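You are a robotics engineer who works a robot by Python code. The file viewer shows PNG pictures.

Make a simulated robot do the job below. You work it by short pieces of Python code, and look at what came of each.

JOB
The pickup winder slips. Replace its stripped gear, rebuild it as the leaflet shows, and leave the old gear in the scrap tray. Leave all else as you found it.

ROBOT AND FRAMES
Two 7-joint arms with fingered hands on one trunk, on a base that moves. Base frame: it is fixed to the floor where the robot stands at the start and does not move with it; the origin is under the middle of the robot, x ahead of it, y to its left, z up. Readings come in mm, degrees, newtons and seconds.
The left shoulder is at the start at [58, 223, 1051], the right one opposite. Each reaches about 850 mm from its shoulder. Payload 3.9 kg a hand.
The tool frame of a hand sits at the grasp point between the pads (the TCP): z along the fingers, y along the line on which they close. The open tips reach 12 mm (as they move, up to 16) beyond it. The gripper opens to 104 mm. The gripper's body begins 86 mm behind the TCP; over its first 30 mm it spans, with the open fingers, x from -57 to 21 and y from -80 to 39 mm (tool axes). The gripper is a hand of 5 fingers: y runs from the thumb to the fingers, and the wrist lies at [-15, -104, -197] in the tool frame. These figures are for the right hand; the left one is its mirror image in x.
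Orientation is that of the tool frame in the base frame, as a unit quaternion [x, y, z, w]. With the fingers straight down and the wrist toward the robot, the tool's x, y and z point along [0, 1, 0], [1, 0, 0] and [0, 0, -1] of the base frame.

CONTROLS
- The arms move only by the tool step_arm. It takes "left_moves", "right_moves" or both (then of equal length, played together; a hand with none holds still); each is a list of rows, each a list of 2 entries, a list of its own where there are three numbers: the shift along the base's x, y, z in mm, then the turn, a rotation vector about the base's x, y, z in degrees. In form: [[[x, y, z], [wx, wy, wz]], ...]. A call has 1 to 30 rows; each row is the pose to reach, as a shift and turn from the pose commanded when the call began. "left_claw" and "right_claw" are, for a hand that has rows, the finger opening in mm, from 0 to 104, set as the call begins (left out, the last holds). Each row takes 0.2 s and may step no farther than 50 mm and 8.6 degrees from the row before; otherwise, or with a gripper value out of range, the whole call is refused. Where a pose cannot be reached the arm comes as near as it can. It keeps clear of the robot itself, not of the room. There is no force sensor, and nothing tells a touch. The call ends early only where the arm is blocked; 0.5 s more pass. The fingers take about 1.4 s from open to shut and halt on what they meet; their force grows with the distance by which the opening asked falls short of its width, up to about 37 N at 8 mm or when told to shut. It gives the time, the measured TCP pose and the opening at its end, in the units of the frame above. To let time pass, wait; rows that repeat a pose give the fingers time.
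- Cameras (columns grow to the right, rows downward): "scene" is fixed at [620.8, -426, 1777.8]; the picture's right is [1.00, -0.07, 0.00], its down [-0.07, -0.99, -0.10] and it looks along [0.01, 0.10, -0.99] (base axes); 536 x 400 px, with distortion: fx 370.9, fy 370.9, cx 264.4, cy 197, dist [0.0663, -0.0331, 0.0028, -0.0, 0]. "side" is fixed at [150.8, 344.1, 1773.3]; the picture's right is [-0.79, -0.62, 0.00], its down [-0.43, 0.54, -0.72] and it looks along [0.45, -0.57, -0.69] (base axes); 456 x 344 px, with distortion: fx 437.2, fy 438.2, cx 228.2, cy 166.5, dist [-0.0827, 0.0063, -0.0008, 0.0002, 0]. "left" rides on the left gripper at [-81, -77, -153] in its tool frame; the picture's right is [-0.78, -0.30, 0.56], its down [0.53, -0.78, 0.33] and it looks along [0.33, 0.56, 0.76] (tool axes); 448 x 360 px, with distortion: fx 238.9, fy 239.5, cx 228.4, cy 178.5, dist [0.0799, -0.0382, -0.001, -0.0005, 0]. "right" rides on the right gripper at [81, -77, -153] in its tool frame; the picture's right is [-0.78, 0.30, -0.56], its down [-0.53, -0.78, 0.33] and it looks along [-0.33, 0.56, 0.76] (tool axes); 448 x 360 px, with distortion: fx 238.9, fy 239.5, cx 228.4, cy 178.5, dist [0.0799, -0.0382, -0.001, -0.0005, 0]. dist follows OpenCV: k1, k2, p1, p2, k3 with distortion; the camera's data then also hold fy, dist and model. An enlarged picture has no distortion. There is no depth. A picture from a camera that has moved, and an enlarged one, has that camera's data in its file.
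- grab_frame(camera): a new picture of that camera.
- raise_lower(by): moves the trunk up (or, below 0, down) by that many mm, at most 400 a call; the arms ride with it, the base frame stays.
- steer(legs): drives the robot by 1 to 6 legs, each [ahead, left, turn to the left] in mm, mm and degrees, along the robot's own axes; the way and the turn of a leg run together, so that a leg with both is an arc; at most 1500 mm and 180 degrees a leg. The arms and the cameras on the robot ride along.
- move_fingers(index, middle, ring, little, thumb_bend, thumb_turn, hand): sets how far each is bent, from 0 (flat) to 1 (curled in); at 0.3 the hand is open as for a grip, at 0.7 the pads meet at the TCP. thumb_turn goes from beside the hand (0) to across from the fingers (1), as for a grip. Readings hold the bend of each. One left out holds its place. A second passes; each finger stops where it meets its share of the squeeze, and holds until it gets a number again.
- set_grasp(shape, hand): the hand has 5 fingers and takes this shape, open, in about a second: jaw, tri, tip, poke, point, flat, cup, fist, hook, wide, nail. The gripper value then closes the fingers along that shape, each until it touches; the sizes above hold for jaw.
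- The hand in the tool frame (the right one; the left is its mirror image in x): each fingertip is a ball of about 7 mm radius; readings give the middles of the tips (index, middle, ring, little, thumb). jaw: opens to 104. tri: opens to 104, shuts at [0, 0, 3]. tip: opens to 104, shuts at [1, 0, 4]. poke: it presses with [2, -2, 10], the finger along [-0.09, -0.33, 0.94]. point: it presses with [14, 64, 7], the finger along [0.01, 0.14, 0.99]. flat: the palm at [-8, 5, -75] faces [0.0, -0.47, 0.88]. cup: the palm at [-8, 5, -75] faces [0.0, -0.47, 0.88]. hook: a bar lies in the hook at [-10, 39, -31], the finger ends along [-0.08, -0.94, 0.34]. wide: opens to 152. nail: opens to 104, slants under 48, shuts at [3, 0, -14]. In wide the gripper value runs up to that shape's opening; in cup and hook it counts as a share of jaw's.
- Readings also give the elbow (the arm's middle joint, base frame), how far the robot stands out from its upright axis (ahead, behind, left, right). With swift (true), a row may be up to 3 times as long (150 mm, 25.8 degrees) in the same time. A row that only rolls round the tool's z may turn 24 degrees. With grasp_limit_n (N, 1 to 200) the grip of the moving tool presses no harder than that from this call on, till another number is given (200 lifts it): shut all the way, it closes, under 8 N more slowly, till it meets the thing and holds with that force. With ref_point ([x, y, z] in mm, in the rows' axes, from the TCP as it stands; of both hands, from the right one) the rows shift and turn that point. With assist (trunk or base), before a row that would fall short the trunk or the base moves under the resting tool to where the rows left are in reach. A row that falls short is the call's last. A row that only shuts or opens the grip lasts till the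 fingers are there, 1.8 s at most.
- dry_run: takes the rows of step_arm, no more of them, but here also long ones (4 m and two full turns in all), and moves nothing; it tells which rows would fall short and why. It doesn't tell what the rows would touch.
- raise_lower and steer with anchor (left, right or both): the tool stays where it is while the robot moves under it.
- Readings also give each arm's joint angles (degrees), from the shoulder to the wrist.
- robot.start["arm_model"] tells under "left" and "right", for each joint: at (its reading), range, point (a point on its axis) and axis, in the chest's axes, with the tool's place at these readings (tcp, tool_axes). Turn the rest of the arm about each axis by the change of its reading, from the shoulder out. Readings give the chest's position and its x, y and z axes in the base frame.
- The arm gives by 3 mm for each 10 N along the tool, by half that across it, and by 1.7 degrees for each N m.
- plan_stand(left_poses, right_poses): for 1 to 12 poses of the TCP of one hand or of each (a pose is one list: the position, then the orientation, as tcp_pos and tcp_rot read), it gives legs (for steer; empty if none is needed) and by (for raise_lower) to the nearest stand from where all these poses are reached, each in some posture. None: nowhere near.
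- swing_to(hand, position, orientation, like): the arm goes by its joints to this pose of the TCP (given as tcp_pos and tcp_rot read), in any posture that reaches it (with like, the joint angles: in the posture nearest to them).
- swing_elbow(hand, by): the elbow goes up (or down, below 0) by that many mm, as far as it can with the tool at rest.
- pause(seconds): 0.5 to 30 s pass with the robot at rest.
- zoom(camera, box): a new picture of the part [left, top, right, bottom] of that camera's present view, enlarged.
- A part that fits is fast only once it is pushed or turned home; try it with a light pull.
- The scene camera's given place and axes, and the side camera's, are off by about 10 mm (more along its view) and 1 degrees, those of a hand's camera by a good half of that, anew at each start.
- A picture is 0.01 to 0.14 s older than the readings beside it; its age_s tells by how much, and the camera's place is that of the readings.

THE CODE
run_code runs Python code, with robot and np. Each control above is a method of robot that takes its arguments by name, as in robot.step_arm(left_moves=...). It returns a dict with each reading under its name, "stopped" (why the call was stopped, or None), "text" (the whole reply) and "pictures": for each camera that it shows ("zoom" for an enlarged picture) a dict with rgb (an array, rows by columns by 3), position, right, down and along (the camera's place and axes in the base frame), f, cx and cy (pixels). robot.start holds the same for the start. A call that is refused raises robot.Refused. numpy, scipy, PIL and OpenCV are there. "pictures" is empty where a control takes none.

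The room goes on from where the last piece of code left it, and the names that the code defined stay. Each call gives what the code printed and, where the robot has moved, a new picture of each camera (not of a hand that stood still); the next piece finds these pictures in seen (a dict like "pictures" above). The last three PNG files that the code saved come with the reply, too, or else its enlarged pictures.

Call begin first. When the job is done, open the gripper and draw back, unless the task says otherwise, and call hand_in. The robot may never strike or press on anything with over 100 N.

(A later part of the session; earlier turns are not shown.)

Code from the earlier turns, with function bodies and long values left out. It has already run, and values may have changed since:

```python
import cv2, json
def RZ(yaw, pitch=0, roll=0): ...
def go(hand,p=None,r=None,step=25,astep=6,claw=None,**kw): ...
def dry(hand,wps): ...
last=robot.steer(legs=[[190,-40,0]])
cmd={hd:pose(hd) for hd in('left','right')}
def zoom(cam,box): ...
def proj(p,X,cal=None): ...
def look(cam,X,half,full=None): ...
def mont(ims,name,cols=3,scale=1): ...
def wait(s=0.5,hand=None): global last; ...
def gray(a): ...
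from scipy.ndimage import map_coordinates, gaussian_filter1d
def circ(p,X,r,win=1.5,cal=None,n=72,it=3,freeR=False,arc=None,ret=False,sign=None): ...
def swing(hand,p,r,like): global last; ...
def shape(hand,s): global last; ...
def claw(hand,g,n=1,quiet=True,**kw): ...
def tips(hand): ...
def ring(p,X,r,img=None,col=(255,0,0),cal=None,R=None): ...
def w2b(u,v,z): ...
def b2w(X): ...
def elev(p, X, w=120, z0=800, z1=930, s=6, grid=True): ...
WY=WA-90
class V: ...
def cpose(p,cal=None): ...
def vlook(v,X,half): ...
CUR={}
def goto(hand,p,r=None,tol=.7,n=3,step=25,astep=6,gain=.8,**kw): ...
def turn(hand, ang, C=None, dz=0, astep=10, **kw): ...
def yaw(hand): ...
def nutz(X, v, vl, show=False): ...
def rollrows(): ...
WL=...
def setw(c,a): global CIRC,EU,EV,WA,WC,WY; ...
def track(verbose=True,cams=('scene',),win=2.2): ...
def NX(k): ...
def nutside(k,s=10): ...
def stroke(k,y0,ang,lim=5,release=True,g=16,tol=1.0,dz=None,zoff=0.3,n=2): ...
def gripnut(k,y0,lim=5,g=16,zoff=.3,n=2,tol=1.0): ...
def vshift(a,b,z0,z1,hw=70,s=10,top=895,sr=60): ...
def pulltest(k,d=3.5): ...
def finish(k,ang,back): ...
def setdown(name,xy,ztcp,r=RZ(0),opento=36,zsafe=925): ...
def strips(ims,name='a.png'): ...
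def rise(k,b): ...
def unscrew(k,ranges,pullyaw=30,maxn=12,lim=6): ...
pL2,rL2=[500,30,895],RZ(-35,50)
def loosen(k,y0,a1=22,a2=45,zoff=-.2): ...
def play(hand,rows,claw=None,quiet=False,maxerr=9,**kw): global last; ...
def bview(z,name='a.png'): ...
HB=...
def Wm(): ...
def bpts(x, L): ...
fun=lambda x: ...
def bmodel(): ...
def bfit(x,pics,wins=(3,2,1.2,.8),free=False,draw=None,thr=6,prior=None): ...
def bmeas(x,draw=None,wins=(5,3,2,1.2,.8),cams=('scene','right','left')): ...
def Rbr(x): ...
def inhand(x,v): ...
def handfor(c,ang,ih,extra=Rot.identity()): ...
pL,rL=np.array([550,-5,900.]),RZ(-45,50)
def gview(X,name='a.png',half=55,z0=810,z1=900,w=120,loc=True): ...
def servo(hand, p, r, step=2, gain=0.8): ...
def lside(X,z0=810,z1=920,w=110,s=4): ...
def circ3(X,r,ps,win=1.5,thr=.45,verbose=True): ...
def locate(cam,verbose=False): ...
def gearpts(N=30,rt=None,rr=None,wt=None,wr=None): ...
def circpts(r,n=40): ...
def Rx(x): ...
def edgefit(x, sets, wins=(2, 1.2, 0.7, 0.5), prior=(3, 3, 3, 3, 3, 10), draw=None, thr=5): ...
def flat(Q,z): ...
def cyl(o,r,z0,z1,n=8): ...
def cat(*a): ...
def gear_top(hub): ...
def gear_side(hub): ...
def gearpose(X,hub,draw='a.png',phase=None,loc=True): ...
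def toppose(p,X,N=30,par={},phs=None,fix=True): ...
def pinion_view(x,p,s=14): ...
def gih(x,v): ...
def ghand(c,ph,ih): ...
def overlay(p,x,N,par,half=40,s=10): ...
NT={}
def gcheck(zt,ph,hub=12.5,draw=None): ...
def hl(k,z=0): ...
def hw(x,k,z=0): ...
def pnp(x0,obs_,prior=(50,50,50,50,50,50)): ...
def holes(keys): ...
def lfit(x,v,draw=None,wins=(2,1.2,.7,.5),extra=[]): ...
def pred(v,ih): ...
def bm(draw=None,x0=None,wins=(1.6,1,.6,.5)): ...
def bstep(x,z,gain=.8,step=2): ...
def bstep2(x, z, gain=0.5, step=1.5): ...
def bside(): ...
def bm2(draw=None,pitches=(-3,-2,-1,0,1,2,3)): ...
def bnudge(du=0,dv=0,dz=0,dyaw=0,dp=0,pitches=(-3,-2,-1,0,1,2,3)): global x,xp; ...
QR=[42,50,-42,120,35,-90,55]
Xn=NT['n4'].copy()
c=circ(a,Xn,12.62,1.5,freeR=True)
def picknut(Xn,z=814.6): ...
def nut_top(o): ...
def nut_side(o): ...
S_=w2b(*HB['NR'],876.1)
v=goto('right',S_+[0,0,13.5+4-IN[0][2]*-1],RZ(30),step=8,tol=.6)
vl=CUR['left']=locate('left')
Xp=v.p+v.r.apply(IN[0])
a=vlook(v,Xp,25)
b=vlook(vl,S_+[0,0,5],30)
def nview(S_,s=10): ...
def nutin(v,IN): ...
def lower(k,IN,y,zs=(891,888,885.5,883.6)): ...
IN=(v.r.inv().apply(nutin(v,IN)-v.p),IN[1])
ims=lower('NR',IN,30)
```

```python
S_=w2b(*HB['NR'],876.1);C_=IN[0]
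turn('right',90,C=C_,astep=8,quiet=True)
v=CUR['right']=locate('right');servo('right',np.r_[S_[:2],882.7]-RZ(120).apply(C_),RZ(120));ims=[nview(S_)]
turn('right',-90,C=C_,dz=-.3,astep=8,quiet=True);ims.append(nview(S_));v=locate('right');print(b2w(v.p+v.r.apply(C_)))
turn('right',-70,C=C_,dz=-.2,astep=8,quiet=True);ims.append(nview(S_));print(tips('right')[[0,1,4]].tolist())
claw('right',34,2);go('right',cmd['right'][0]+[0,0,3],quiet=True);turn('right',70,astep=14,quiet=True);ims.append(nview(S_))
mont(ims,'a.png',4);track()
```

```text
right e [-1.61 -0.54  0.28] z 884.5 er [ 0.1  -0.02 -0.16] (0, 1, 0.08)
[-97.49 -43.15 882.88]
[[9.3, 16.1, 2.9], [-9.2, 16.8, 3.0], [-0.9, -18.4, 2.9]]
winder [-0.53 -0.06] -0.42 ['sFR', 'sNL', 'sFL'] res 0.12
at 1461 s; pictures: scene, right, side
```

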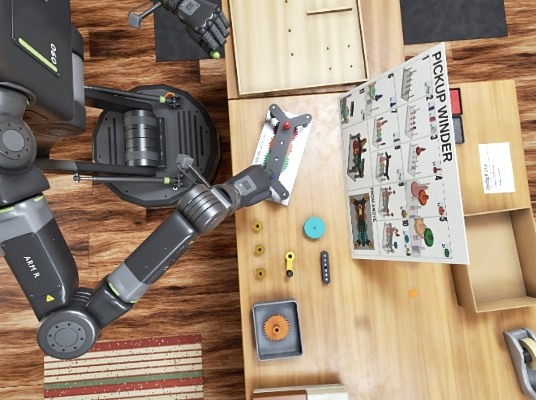

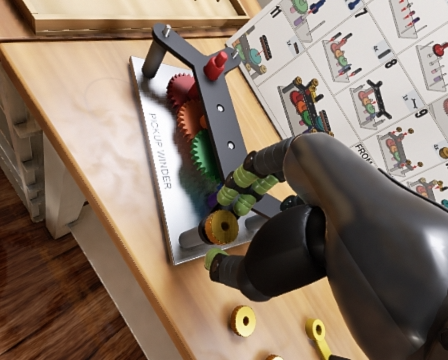

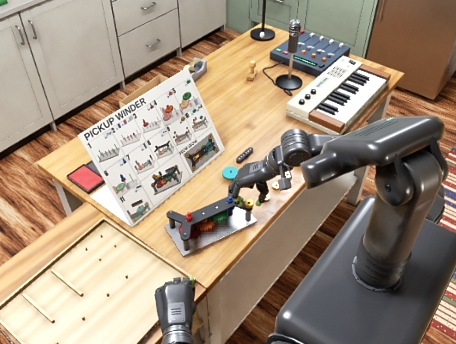

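View /workdir/runs/start0/a.png

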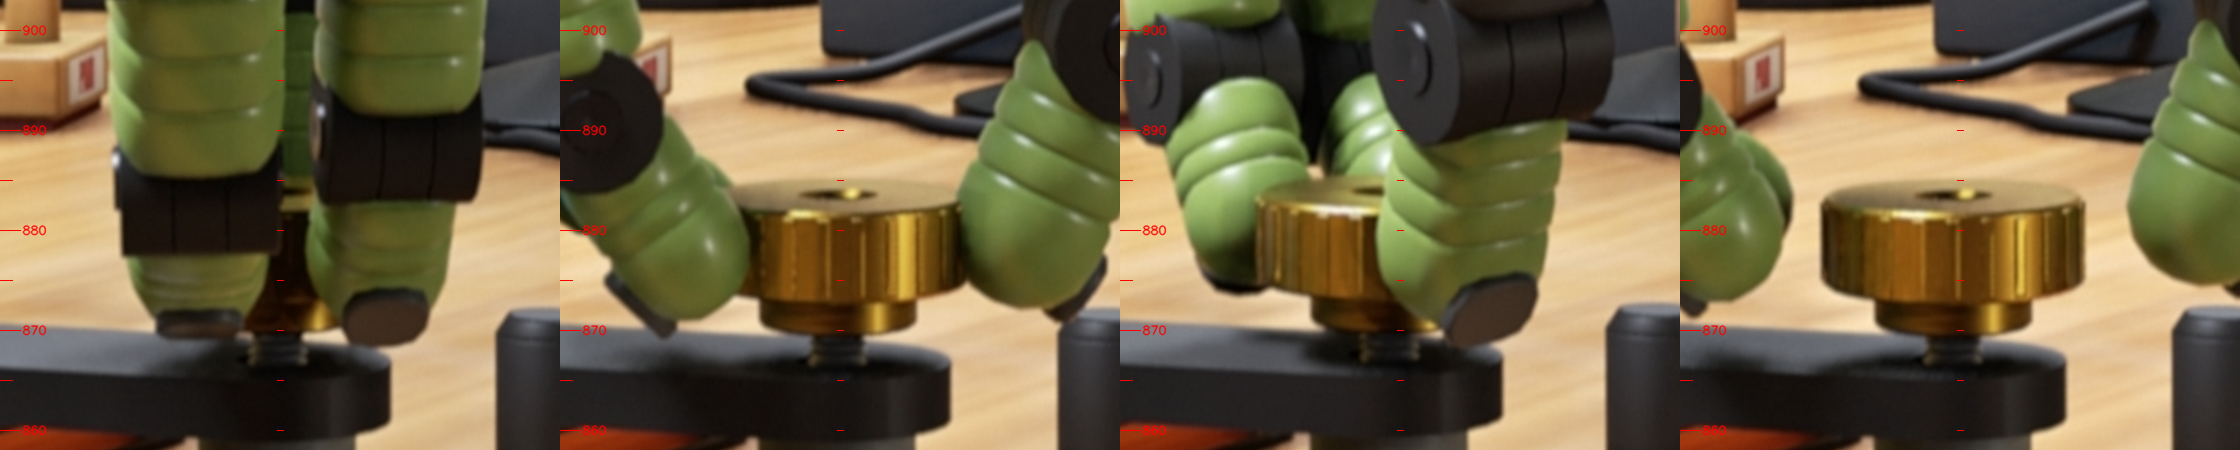

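```python
NV={}
def nfix(k):
    S_=w2b(*HB[k],876.1);v=CUR['left']=locate('left');f=v.f;o,R=cpose(f);u,w=proj(f,S_);hh=max(f['f']*30/((S_-o)@R[:,2]),30);hw_=hh*448/360
    u=np.clip(u,hw_,448-hw_);w=np.clip(w,hh,360-hh);box=[u-hw_,w-hh,u+hw_,w+hh];p=zoom('left',box);p['cal']=v.c;NV[k]=dict(box=box,p=p,S=S_)
def nv(k,grid=True):
    d=NV[k];p=dict(d['p']);p['rgb']=zoom('left',d['box'])['rgb'];return elev(p,d['S'],48,855,895,10,grid=grid)
def sub(a,b,z0,z1,hw,up,down,top=895,s=10):
    y0,y1=int((top-z1)*s),int((top-z0)*s);cx=a.shape[1]//2
    t=gray(a)[y0:y1,cx-hw:cx+hw];ya=max(0,y0-up);im=gray(b)[ya:y1+down,cx-hw-20:cx+hw+20]
    c=cv2.matchTemplate(im,t,cv2.TM_CCOEFF_NORMED);j,i=np.unravel_index(c.argmax(),c.shape);return (y0-(ya+j))/s,round(float(c.max()),2)
def nheight(k):
    b=nv(k,False);a=NV[k]['ref'];s1=sub(a,b,872,885,45,20,55);s2=sub(a,b,857,865,130,15,15);return NV[k]['z0']+s1[0]-s2[0],s1[1],s2[1]
def stroke(k,y1,y0,ztop,lim=5,vy=30,press=0):
    S_=w2b(*HB[k],876.1);d=y1-yaw('right')
    if abs(d)>1:turn('right',d,astep=14,quiet=True)
    goto('right',[S_[0],S_[1],max(ztop+1.0,881.3)],RZ(y1),step=5,astep=12,tol=1.0,n=1)
    claw('right',26,1,grasp_limit_n=lim);claw('right',16,3,grasp_limit_n=lim)
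    dz=lambda a:a/360 if ztop>880.6 else 0
    turn('right',y0-y1,dz=dz(y0-y1)-press,astep=8,quiet=True);tp=tips('right')[[0,1,4]].tolist()
    claw('right',34,2);go('right',cmd['right'][0]+[0,0,3],quiet=True)
    if abs(vy-y0)>1:turn('right',vy-y0,astep=14,quiet=True)
    h_=nheight(k);print('  height',np.round(h_,2),tp);return h_[0]
nfix('NR');NV['NR']['ref']=nv('NR',False);NV['NR']['z0']=883.6;z=883.6;ims=[nv('NR')]
for i in range(4):
    z=stroke('NR',120,-40,z,press=.4 if i==0 else 0);ims.append(nv('NR'))
mont(ims,'a.png',3);track()
```

```text
right at [ 591.26 -314.22  884.2 ] e [ 0.63  0.03 -0.4 ] er [-0.09 -0.03 -0.23] it 1 (0, 1, 0.04) J [  47   49  -41   88   99 -102  -89]
  height [883.1    0.95   1.  ] [[8.4, 15.6, 4.3], [-7.9, 16.2, 3.7], [0.9, -18.1, 2.7]]
right at [ 589.83 -314.76  883.96] e [-0.81 -0.5  -0.14] er [-0.21 -0.21 -0.1 ] it 0 (0, 1, 0.03) J [  47   50  -41   88  100 -101  -89]
  height [882.8    0.93   1.  ] [[8.8, 16.9, 4.1], [-9.0, 15.9, 3.5], [-0.4, -17.2, 3.2]]
right at [ 589.38 -315.02  885.89] e [-1.25 -0.77  2.09] er [-0.31 -0.19  0.13] it 1 (0, 1, 0.04) J [  48   50  -42   88  100 -101  -89]
  height [882.4    0.93   1.  ] [[9.6, 15.6, 4.5], [-8.0, 16.1, 2.9], [0.4, -18.7, 3.4]]
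right at [ 590.35 -315.1   883.95] e [-0.29 -0.85  0.55] er [ 0.24 -0.21  0.04] it 1 (0, 1, 0.03) J [  48   50  -43   88  100 -100  -90]
  height [881.9    0.92   1.  ] [[8.7, 16.4, 4.2], [-9.1, 17.8, 2.4], [-0.4, -17.3, 2.8]]
winder [-0.51 -0.08] -0.41 ['sFR', 'sNL', 'sFL'] res 0.13
at 1520 s; pictures: scene, side, a.png
```

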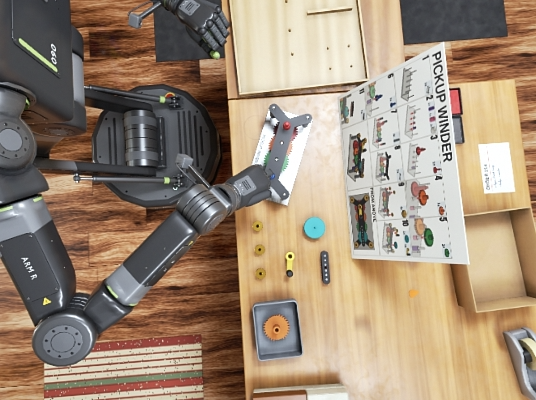

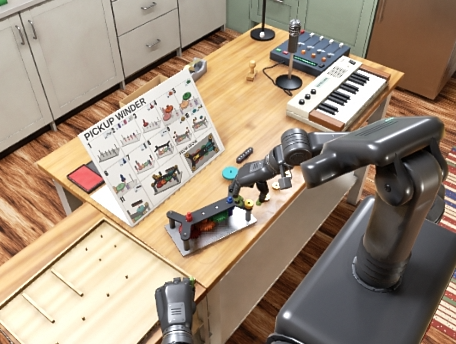

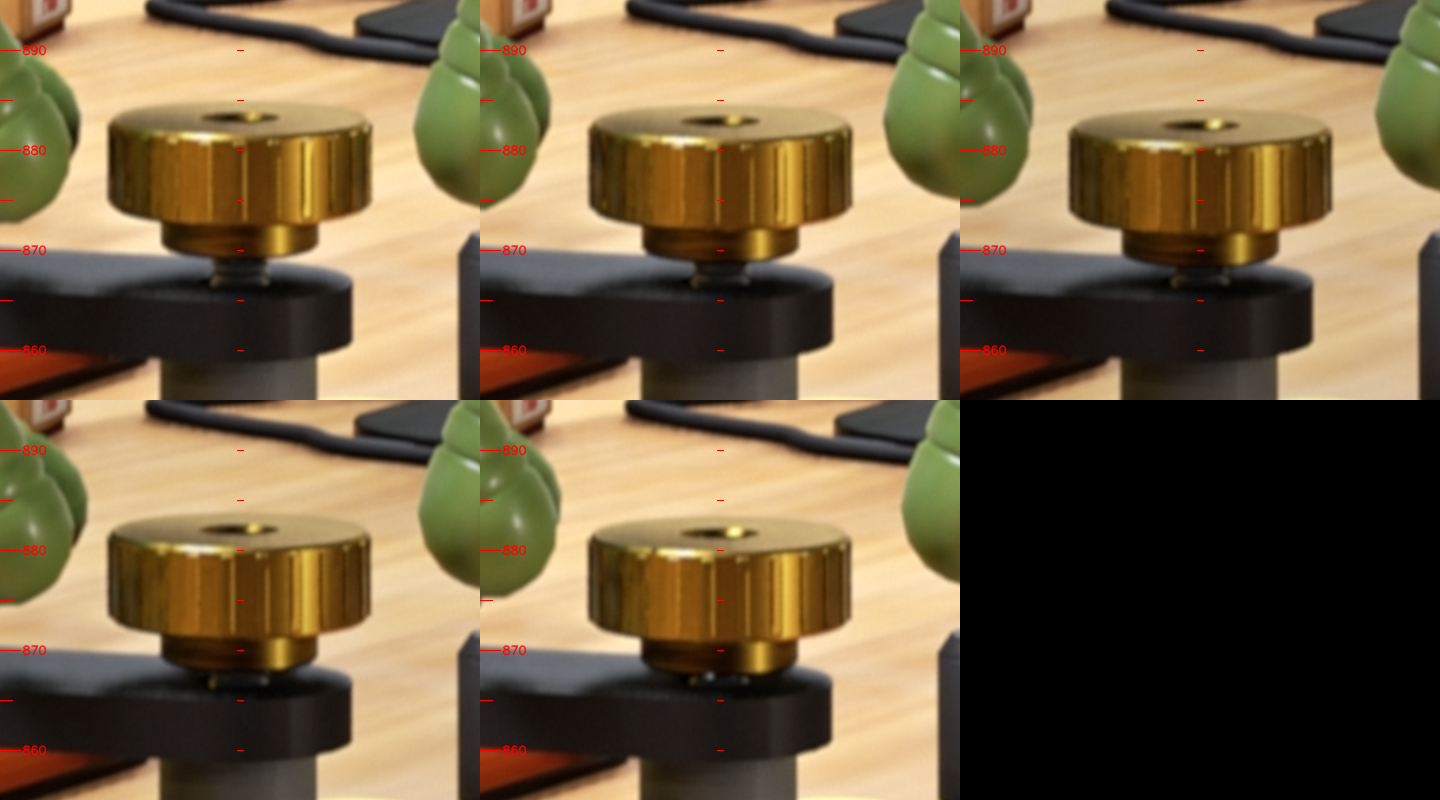

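```python
def stroke(k,y1,y0,ztop,lim=5,vy=30,press=0):
    S_=w2b(*HB[k],876.1);d=y1-yaw('right')
    if abs(d)>1:turn('right',d,astep=14,quiet=True)
    go('right',[S_[0],S_[1],max(ztop+1.0,881.3)],RZ(y1),step=3,astep=12,quiet=True)
    claw('right',26,1,grasp_limit_n=lim);claw('right',16,3,grasp_limit_n=lim)
    dz=lambda a:a/360 if ztop>880.6 else 0
    turn('right',y0-y1,dz=dz(y0-y1)-press,astep=8,quiet=True);tp=tips('right')[[0,1,4]].tolist()
    claw('right',34,2);go('right',cmd['right'][0]+[0,0,3],quiet=True)
    if abs(vy-y0)>1:turn('right',vy-y0,astep=14,quiet=True)
    h_=nheight(k);print('  height',np.round(h_,2),tp);return h_[0]
ims=[]
for i in range(4):
    z=stroke('NR',120,-40,z);ims.append(nv('NR'))
mont(ims,'a.png',4);track()
```

```text
height [881.5    0.93   1.  ] [[9.0, 15.5, 3.6], [-8.9, 15.5, 4.8], [-1.8, -18.2, 3.5]]
  height [881.1    0.93   1.  ] [[7.8, 17.9, 4.4], [-9.3, 16.2, 3.0], [-0.8, -18.0, 3.0]]
  height [880.7    0.93   1.  ] [[9.7, 17.1, 3.7], [-8.1, 14.9, 2.6], [-1.5, -18.4, 2.8]]
  height [880.2    0.98   1.  ] [[7.8, 17.0, 4.0], [-9.6, 15.7, 3.6], [0.2, -18.5, 2.8]]
winder [-0.5  -0.09] -0.4 ['sFR', 'sNL', 'sFL'] res 0.13
at 1573 s; pictures: scene, side, a.png
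```

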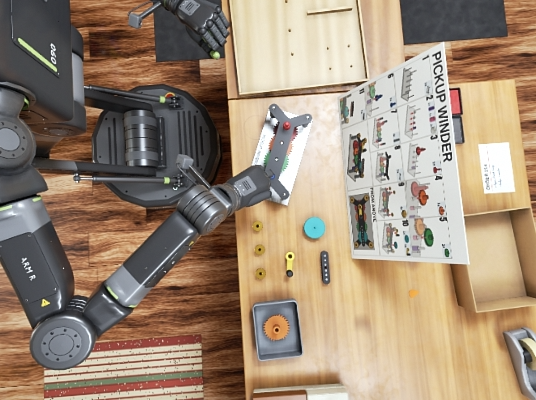

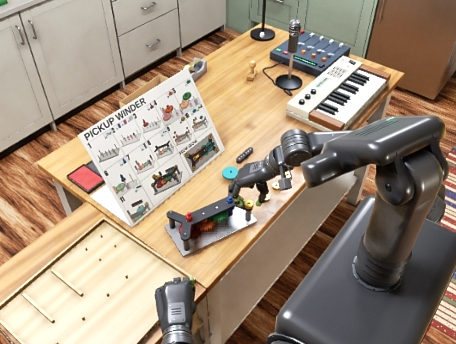

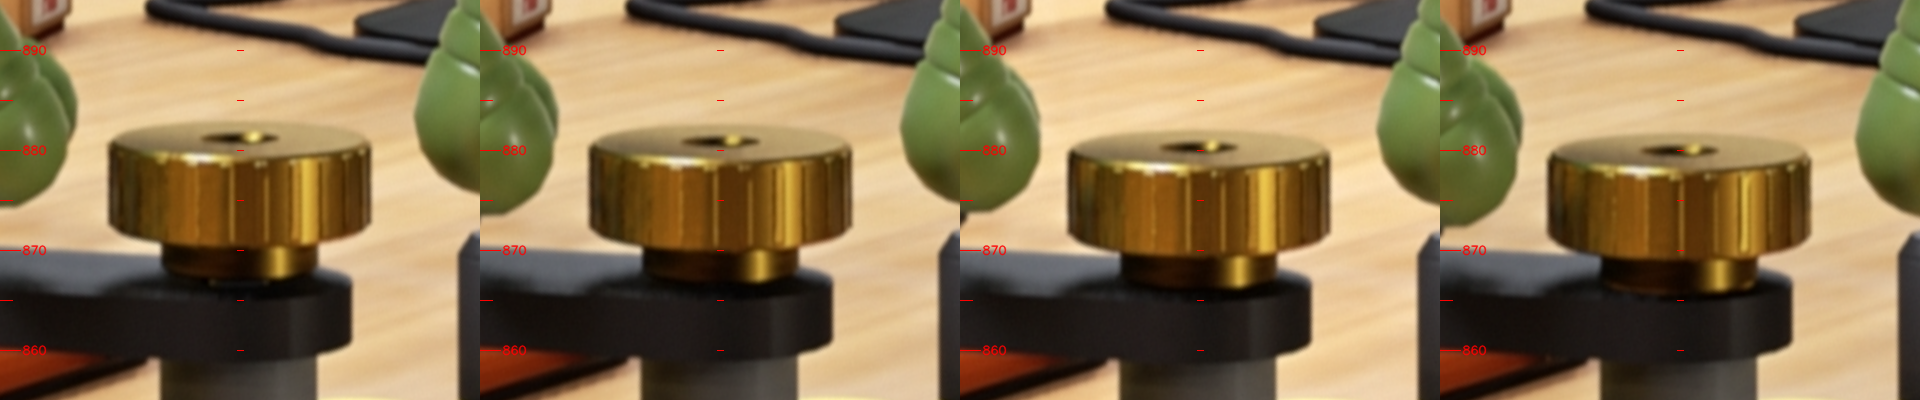

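```python
def nunwrap(k,zt):
    X=w2b(*HB[k],zt);p=look('right',X,22);c=circ(p,X,4.0,1.8,freeR=True)
    if c and c[2]>.45:X=c[0]
    o=cpose(p)[0];a0=np.degrees(np.arctan2(*(o-X)[[1,0]]));th=a0+np.arange(-45,45.01,.25);zz=np.arange(-7,-.99,.25)
    P_=X+np.stack(np.broadcast_arrays(13*np.cos(np.radians(th))[None],13*np.sin(np.radians(th))[None],zz[:,None]),-1)
    m=proj(p,P_).astype(np.float32);im=cv2.remap(p['rgb'],m[...,0],m[...,1],cv2.INTER_CUBIC);return th,im,p,c
def nphase(k,zt,N=24):
    th,im,p,c=nunwrap(k,zt);g=np.log(im.astype(float).mean(2)+20).mean(0);d=np.abs(np.gradient(gaussian_filter1d(g,1.5)));d=np.minimum(d,np.percentile(d,92));w=np.hanning(len(th));d=d-(d*w).sum()/w.sum()
    z_=(d*w*np.exp(1j*N*np.radians(th))).sum();return (np.degrees(np.angle(z_))/N)%(360/N),abs(z_)/(np.abs(d)*w).sum(),im
ims=[]
for i in range(4):
    for N in((20,22,24,26,28) if i==0 else (24,)):
        ph,q,im=nphase('NR',880.2,N);print(round(yaw('right')),N,round(ph,1),round(q,2))
    ims.append(cv2.resize(im,None,fx=4,fy=4));turn('right',22,astep=11,quiet=True)
mont(ims,'a.png',1)
```

```text
30 20 9.5 0.25
30 22 3.8 0.13
30 24 14.7 0.34
30 26 12.0 0.48
30 28 9.9 0.41
52 24 12.9 0.41
74 24 13.0 0.34
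96 24 14.0 0.35
at 1577 s; pictures: scene, right, side, a.png
```

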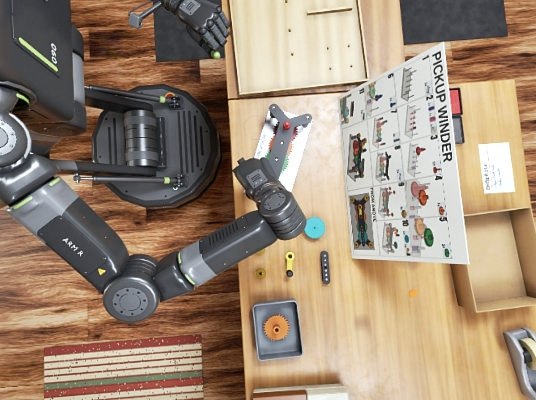

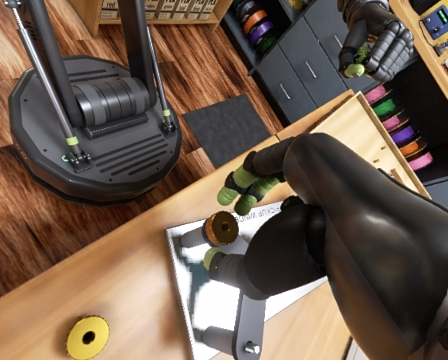

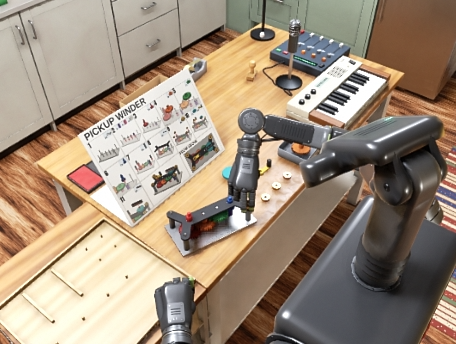

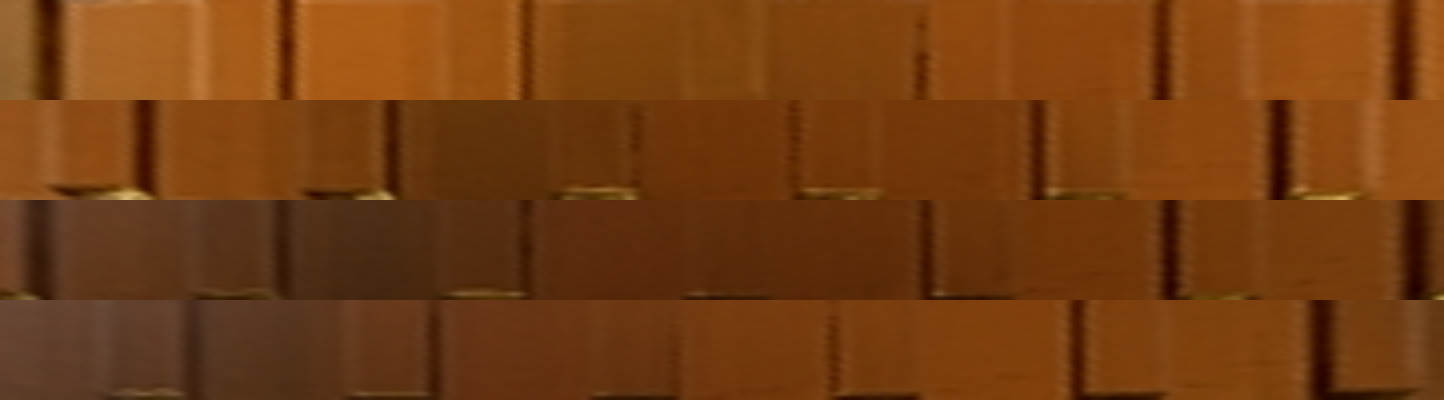

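```python
def dph(a,b,step):
    # clockwise turn of the nut, taken as the value nearest to half-way logic
    d=(a-b)%15;return d
def runhome(k,y1,y0,zt,lim=5,g=16,step=22.5,zg=881.3):
    S_=w2b(*HB[k],876.1);d=y1-yaw('right')
    if abs(d)>1:turn('right',d,astep=14,quiet=True)
    go('right',[S_[0],S_[1],zg],RZ(y1),step=3,astep=12,quiet=True)
    claw('right',26,1,grasp_limit_n=5);claw('right',16,3,grasp_limit_n=5)
    if lim>5:claw('right',g,3,grasp_limit_n=lim)
    ph=nphase(k,zt)[0];y=y1;stuck=0;log=[]
    while y-step>=y0-.1:
        turn('right',-step,astep=8,quiet=True);y-=step;p2,q,_=nphase(k,zt);d=((ph-p2+3.75)%15)-3.75;ph=p2;log.append((round(y),round(d,1),round(q,2)))
        stuck=stuck+1 if abs(d)<2.5 else 0
        if stuck>=2:break
    tp=tips('right')[[0,1,4]].tolist();claw('right',34,2,grasp_limit_n=5);go('right',cmd['right'][0]+[0,0,3],quiet=True);print(log,tp);return stuck>0
for i in range(2):
    done=runhome('NR',120,-40,880)
    turn('right',30-yaw('right'),astep=14,quiet=True);print(nheight('NR'))
    if done:break
mont([nv('NR')],'a.png',1,1.5);track()
```

```text
[(98, np.float64(5.8), np.float64(0.34)), (75, np.float64(6.7), np.float64(0.3)), (52, np.float64(1.0), np.float64(0.29)), (30, np.float64(-2.7), np.float64(0.32)), (8, np.float64(4.1), np.float64(0.29)), (-15, np.float64(1.5), np.float64(0.34)), (-38, np.float64(8.5), np.float64(0.31))] [[9.2, 17.6, 4.2], [-8.9, 17.0, 3.2], [-0.3, -18.2, 1.8]]
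(np.float64(880.2), 0.93, 0.99)
[(98, np.float64(-0.3), np.float64(0.29)), (75, np.float64(0.3), np.float64(0.35))] [[8.4, 16.1, 3.3], [-9.4, 17.3, 3.8], [-1.0, -17.5, 3.2]]
(np.float64(880.2), 0.94, 0.99)
winder [-0.5  -0.09] -0.4 ['sFR', 'sNL', 'sFL'] res 0.14
at 1604 s; pictures: scene, right, side, a.png
```

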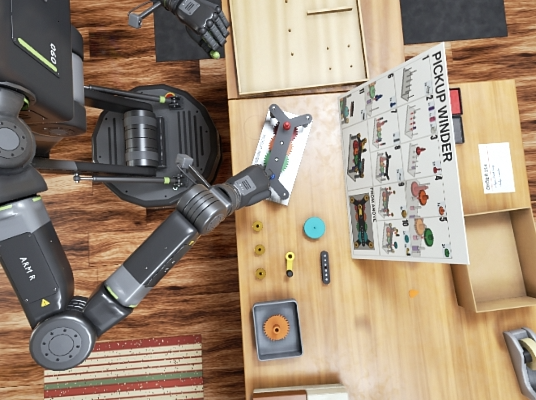

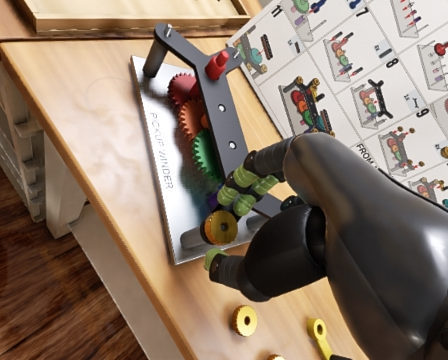

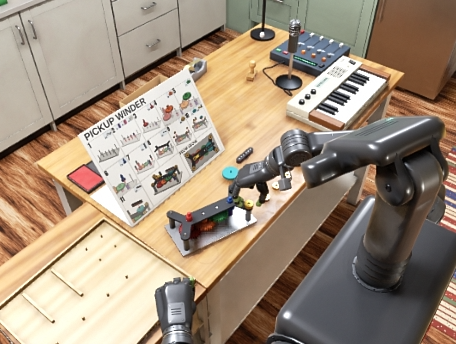

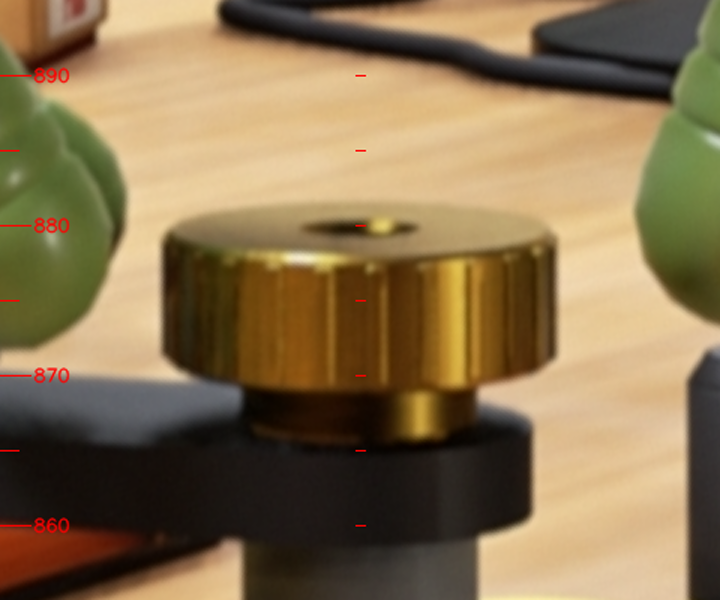

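```python
def tighten(k,y1,lims=(11,15),zg=879.7,ang=24,zt=879.8):
    S_=w2b(*HB[k],876.1)
    for lim in lims:
        d=y1-yaw('right')
        if abs(d)>1:turn('right',d,astep=14,quiet=True)
        go('right',[S_[0],S_[1],zg],RZ(y1),step=2,astep=12,quiet=True)
        ph0=nphase(k,zt)[0]
        claw('right',26,1,grasp_limit_n=5);claw('right',16,3,grasp_limit_n=5);claw('right',12,4,grasp_limit_n=lim);t0=tips('right')[[0,1,4]].tolist()
        ph=nphase(k,zt)[0];log=[round(((ph0-ph+5)%15)-5,1)]
        for i in range(4):
            turn('right',-ang/4,astep=3,quiet=True);p2,q,_=nphase(k,zt);log.append(round(((ph-p2+5)%15)-5,1));ph=p2
        t1=tips('right')[[0,1,4]].tolist();claw('right',26,2,grasp_limit_n=5);claw('right',34,2);p2=nphase(k,zt)[0];log.append(round(((ph-p2+7)%15)-7,1))
        go('right',cmd['right'][0]+[0,0,4],quiet=True);print(lim,[float(l) for l in log],t0,t1)
    track()
tighten('NR',122)
turn('right',30-yaw('right'),astep=14,quiet=True);print(nheight('NR'));mont([nv('NR')],'a.png',1,1.5)
```

```text
11 [-0.4, 1.5, 2.5, 6.8, 7.0, -0.1] [[8.6, 16.1, 5.6], [-8.7, 16.0, 4.0], [0.2, -17.9, 2.3]] [[9.0, 16.6, 4.4], [-9.5, 16.5, 4.6], [0.3, -16.9, 3.1]]
15 [-0.6, 1.0, -0.4, 0.0, 5.3, 1.2] [[9.4, 15.2, 3.7], [-9.8, 17.2, 3.5], [-0.2, -15.5, 3.1]] [[9.3, 15.6, 4.5], [-8.6, 16.9, 3.2], [-2.9, -15.5, 2.3]]
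winder [-0.5  -0.09] -0.41 ['sFR', 'sNL', 'sFL'] res 0.13
(np.float64(880.1), 0.93, 0.99)
at 1630 s; pictures: scene, side, a.png
```

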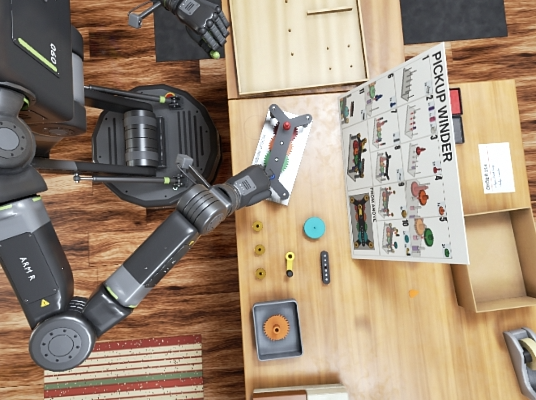

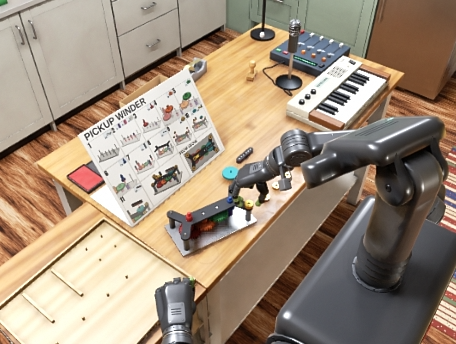

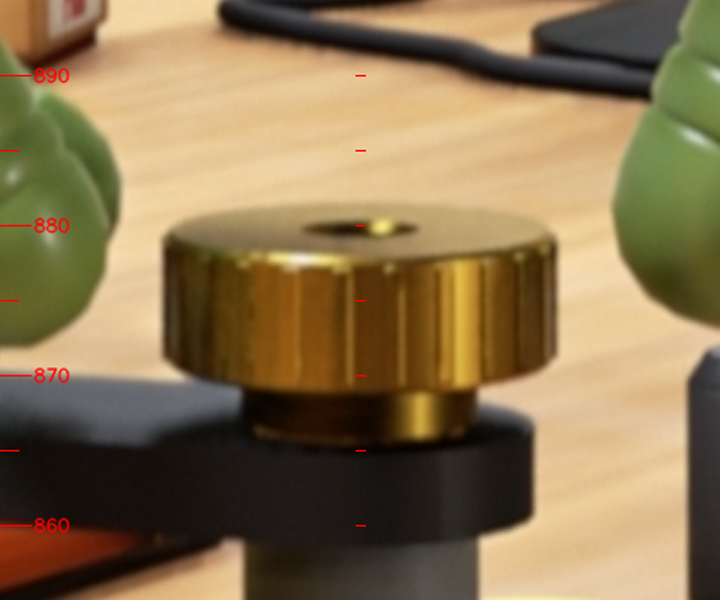

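```python
tighten('NR',122,lims=(15,17),ang=28)
turn('right',30-yaw('right'),astep=14,quiet=True);print(nheight('NR'));mont([nv('NR')],'a.png',1,1.5)
```

```text
15 [1.5, -0.7, 2.2, 4.1, 5.9, 0.2] [[9.1, 14.7, 4.1], [-9.1, 16.5, 4.0], [0.4, -17.5, 3.0]] [[9.1, 14.4, 3.6], [-7.9, 17.8, 3.8], [1.1, -16.0, 1.9]]
17 [-0.7, -0.1, 1.6, 6.3, 7.0, -0.8] [[9.2, 17.3, 3.8], [-8.6, 16.7, 3.7], [0.2, -16.0, 2.6]] [[8.4, 15.8, 4.3], [-8.3, 17.3, 4.2], [-1.4, -16.7, 2.7]]
winder [-0.5  -0.08] -0.4 ['sFR', 'sNL', 'sFL'] res 0.12
(np.float64(880.1), 0.97, 0.99)
at 1656 s; pictures: scene, side, a.png
```

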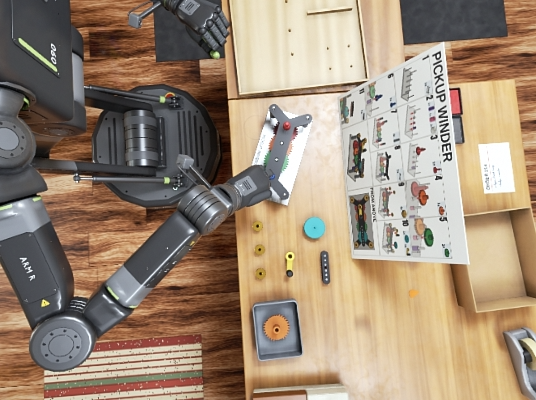

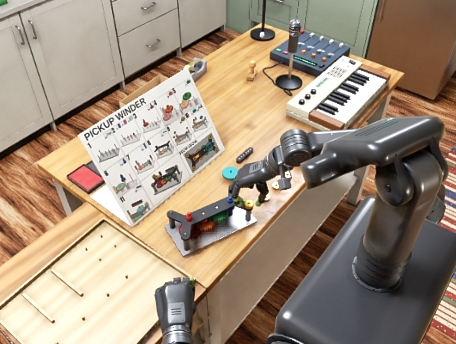

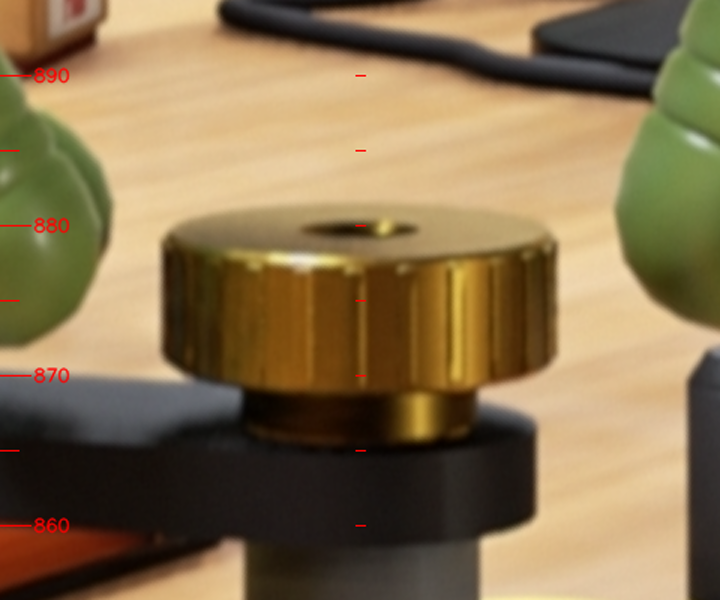

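```python
tighten('NR',122,lims=(17,17,17),ang=28)
turn('right',30-yaw('right'),astep=14,quiet=True);print(nheight('NR'));mont([nv('NR')],'a.png',1,1.5)
```

```text
17 [-0.2, -0.5, 1.2, -2.3, 1.6, 0.5] [[8.9, 17.0, 4.7], [-9.4, 16.0, 3.5], [-0.4, -15.5, 3.4]] [[8.7, 14.6, 3.0], [-7.9, 17.5, 4.0], [-1.5, -16.2, 1.8]]
17 [-0.9, 0.0, 1.1, -1.4, 1.5, -0.8] [[9.1, 15.9, 3.4], [-8.4, 17.2, 3.9], [-0.1, -16.1, 2.4]] [[9.8, 15.2, 3.3], [-9.0, 17.3, 4.4], [-3.2, -16.1, 2.2]]
17 [1.7, -0.9, 2.3, -1.4, 1.3, -0.9] [[8.5, 15.8, 4.6], [-9.1, 16.0, 3.6], [0.3, -16.7, 2.1]] [[8.5, 14.4, 2.3], [-7.8, 16.2, 3.2], [-1.8, -16.2, 1.6]]
winder [-0.48 -0.07] -0.41 ['sFR', 'sNL', 'sFL'] res 0.12
(np.float64(880.1), 0.94, 0.99)
at 1695 s; pictures: scene, side, a.png
```

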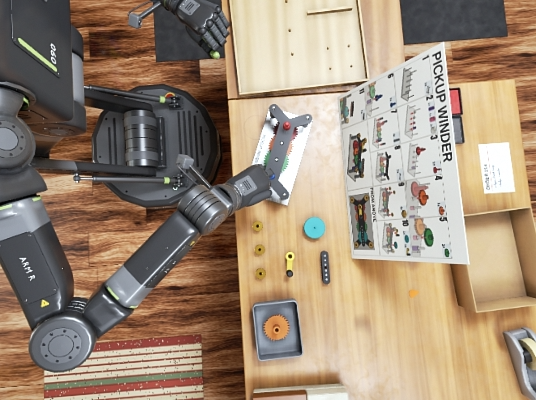

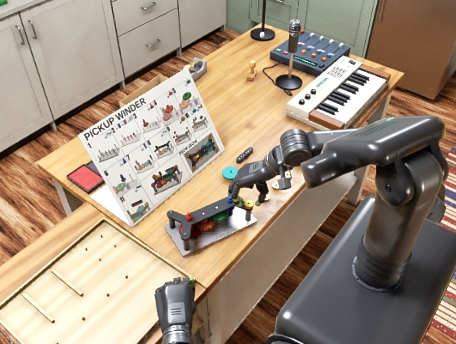

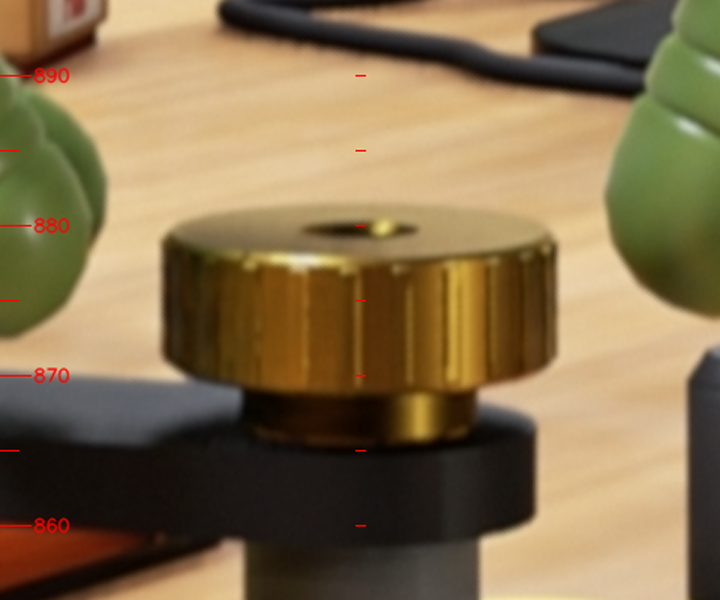

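```python
go('right',cmd['right'][0]+[0,0,45],step=8,quiet=True);go('right',[610,-380,975],RZ(0),quiet=True)
WL.pop('sNR');WL['NR']=[-97.76,-42.85,879.8,12.62];BUSY={'sFL'};track()
go('left',pL2,rL2);wait(.5);CUR['left']=locate('left',True)
S_=w2b(*HB['FL'],876.1);swing('right',[S_[0]-40,S_[1]-70,975],RZ(0),[50,30,-45,105,35,-95,55]);claw('right',36)
def fetch(n):
    Xn=NT[n].copy();Xn[2]=813.3
    go('right',[Xn[0],Xn[1],950],RZ(0),quiet=True);go('right',[Xn[0],Xn[1],870],RZ(0),quiet=True);goto('right',[Xn[0],Xn[1],835],RZ(0),n=1,step=10)
    IN=picknut(Xn);print(IN[0]);return IN
def hover(k,IN,y):
    S_=w2b(*HB[k],876.1);go('right',cmd['right'][0]+[0,0,20],quiet=True);go('right',[S_[0],S_[1],945],RZ(y),quiet=True)
    v=goto('right',S_+[0,0,17.5+IN[0][2]],RZ(y),step=8,tol=.6);CUR['left']=locate('left');Xq=nutin(v,IN);IN=(v.r.inv().apply(Xq-v.p),IN[1]);print(b2w(Xq)-[*HB[k],0],IN[0])
    a=vlook(v,Xq,25);b=vlook(CUR['left'],S_+[0,0,5],30)
    mont([cv2.resize(ring(a,Xq,4.0),None,fx=2,fy=2),elev(b,S_,60,855,915,12)],'a.png',2);return IN
IN=fetch('n3');IN=hover('FL',IN,55)
print(dry('right',[(S_+[0,0,6],RZ(y)) for y in(55,120,55,-20)]).split('\n')[0])
```

```text
winder [-0.49 -0.06] -0.4 ['sFR', 'sNL'] res 0.11
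left t 1699.5 pos [499.3  31.2 895.5] err [-0.7  1.2  0.5] rerr [-0.01 -0.12 -0.31] gap 96.3 J [-24  36 -26 136 -27 -10  43]
left located [502.35  30.59 894.27] vs pic [ 1.43  0.14 -0.08] (149, 0, 0.09)
None
right t 1702.5 pos [ 701.1 -233.8  974.4] err [ 0.22 -1.24 -0.6 ] rerr [ 0.16 -0.16  0.16] gap 35.4 J [ 54  38 -42 111  39 -94  46]
right at [ 599.92 -414.11  835.42] e [0.15 0.77 0.42] er [-0.1   0.12 -0.25] it 1 (19, 2, 0.08) J [ 11  74 -28 116  42 -52  44]
nut at [ 599.51 -414.99  813.3 ] (np.float64(4.05352069935677), 1.0)
right at [ 599.13 -414.9   817.7 ] e [-0.38  0.08  0.1 ] er [-0.06  0.24 -0.22] it 0 (16, 1, 0.08) J [ 10  72 -29 114  40 -50  44]
   right e [0.86 0.42 0.41] z 815.0 er [-0.07  0.18 -0.23] (16, 1, 0.06)
gap 20.3 [[8.2, 16.8, 2.6], [-7.5, 17.4, 4.2], [0.7, -16.8, 2.8]]
[-0.28 -0.86  1.47]
right at [ 740.78 -162.04  894.94] e [-0.09  0.52 -0.13] er [ 0.08 -0.14  0.14] it 2 (0, 1, 0.05) J [ 54  30 -44  84  66 -72 -20]
[  0.49   0.35 893.46] [-0.6   0.18  1.48]
every row is in reach
at 1727 s; pictures: scene, right, left, side, a.png
```

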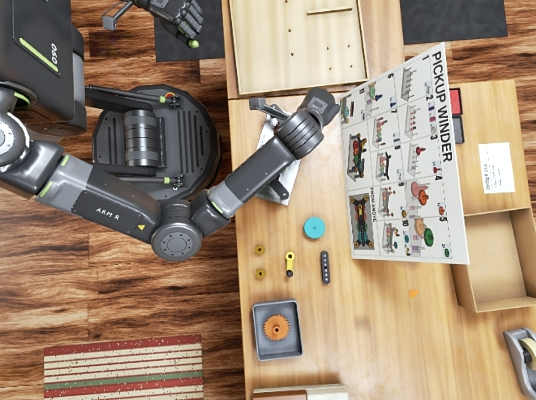

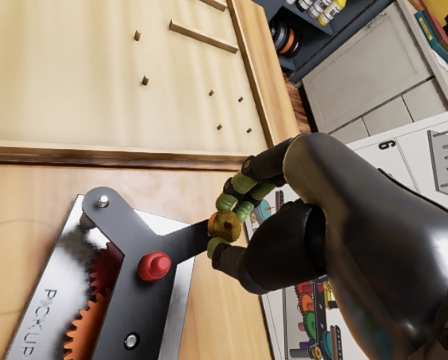

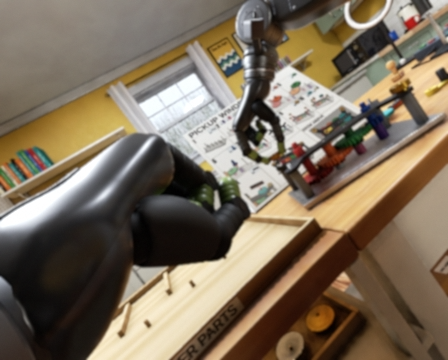

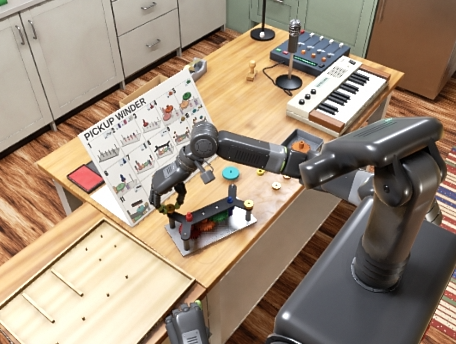

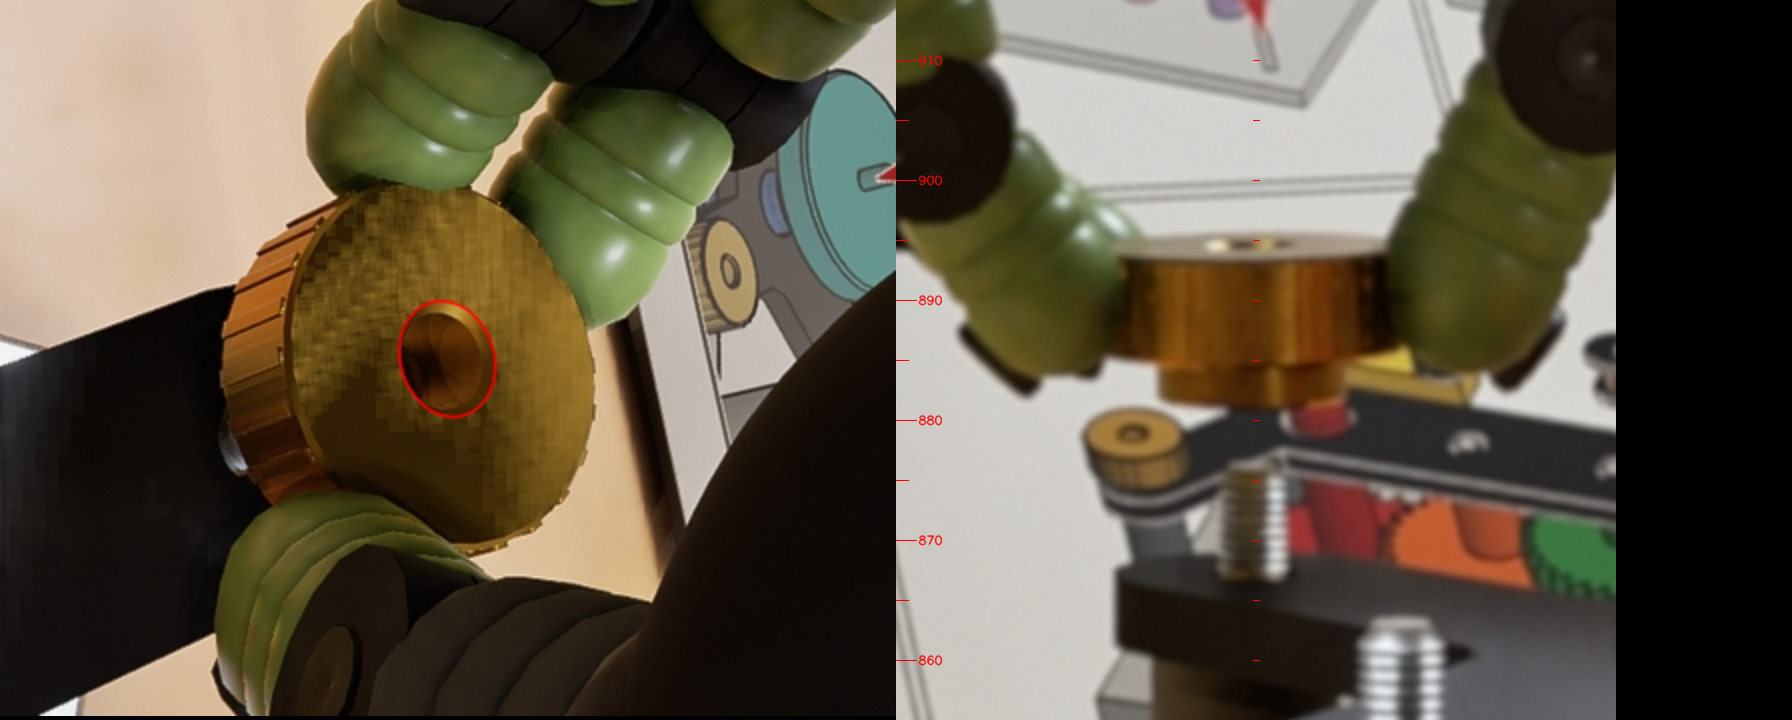

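```python
def nview(S_,s=10):
    b=vlook(CUR['left'],S_+[0,0,3],30);return elev(b,S_,48,858,903,s)
S_=w2b(*HB['FL'],876.1)
turn('right',-35,C=IN[0],astep=8,quiet=True)
v=goto('right',np.r_[S_[:2],892.5]-RZ(20).apply(IN[0]),RZ(20),step=3,tol=.6)
ims=lower('FL',IN,20,zs=(890.5,888,885.5,883.6));mont(ims,'a.png',4)
```

```text
right at [ 739.65 -161.84  893.48] e [-0.85  0.22 -0.5 ] er [-0.11 -0.19  0.17] it 3 (33, 1, 0.08) J [ 49  28 -45  96  37 -77  24]
   right e [ 0.34  0.49 -0.37] z 891.6 er [-0.09 -0.15  0.17] (33, 1, 0.1)
   nut [  0.51  -0.58 890.13]
   right e [-0.03 -0.19 -0.72] z 888.8 er [-0.11 -0.15  0.16] (33, 1, 0.1)
   nut [ -0.07  -0.46 887.29]
   right e [-0.16  0.02  0.91] z 887.9 er [-0.11 -0.22  0.17] (33, 1, 0.08)
   nut [ -0.47  -0.31 886.41]
   right e [-0.51 -0.06  0.05] z 885.1 er [-0.07 -0.26  0.19] (34, 1, 0.09)
   nut [ -0.42  -0.21 883.65]
at 1737 s; pictures: scene, right, side, a.png
```

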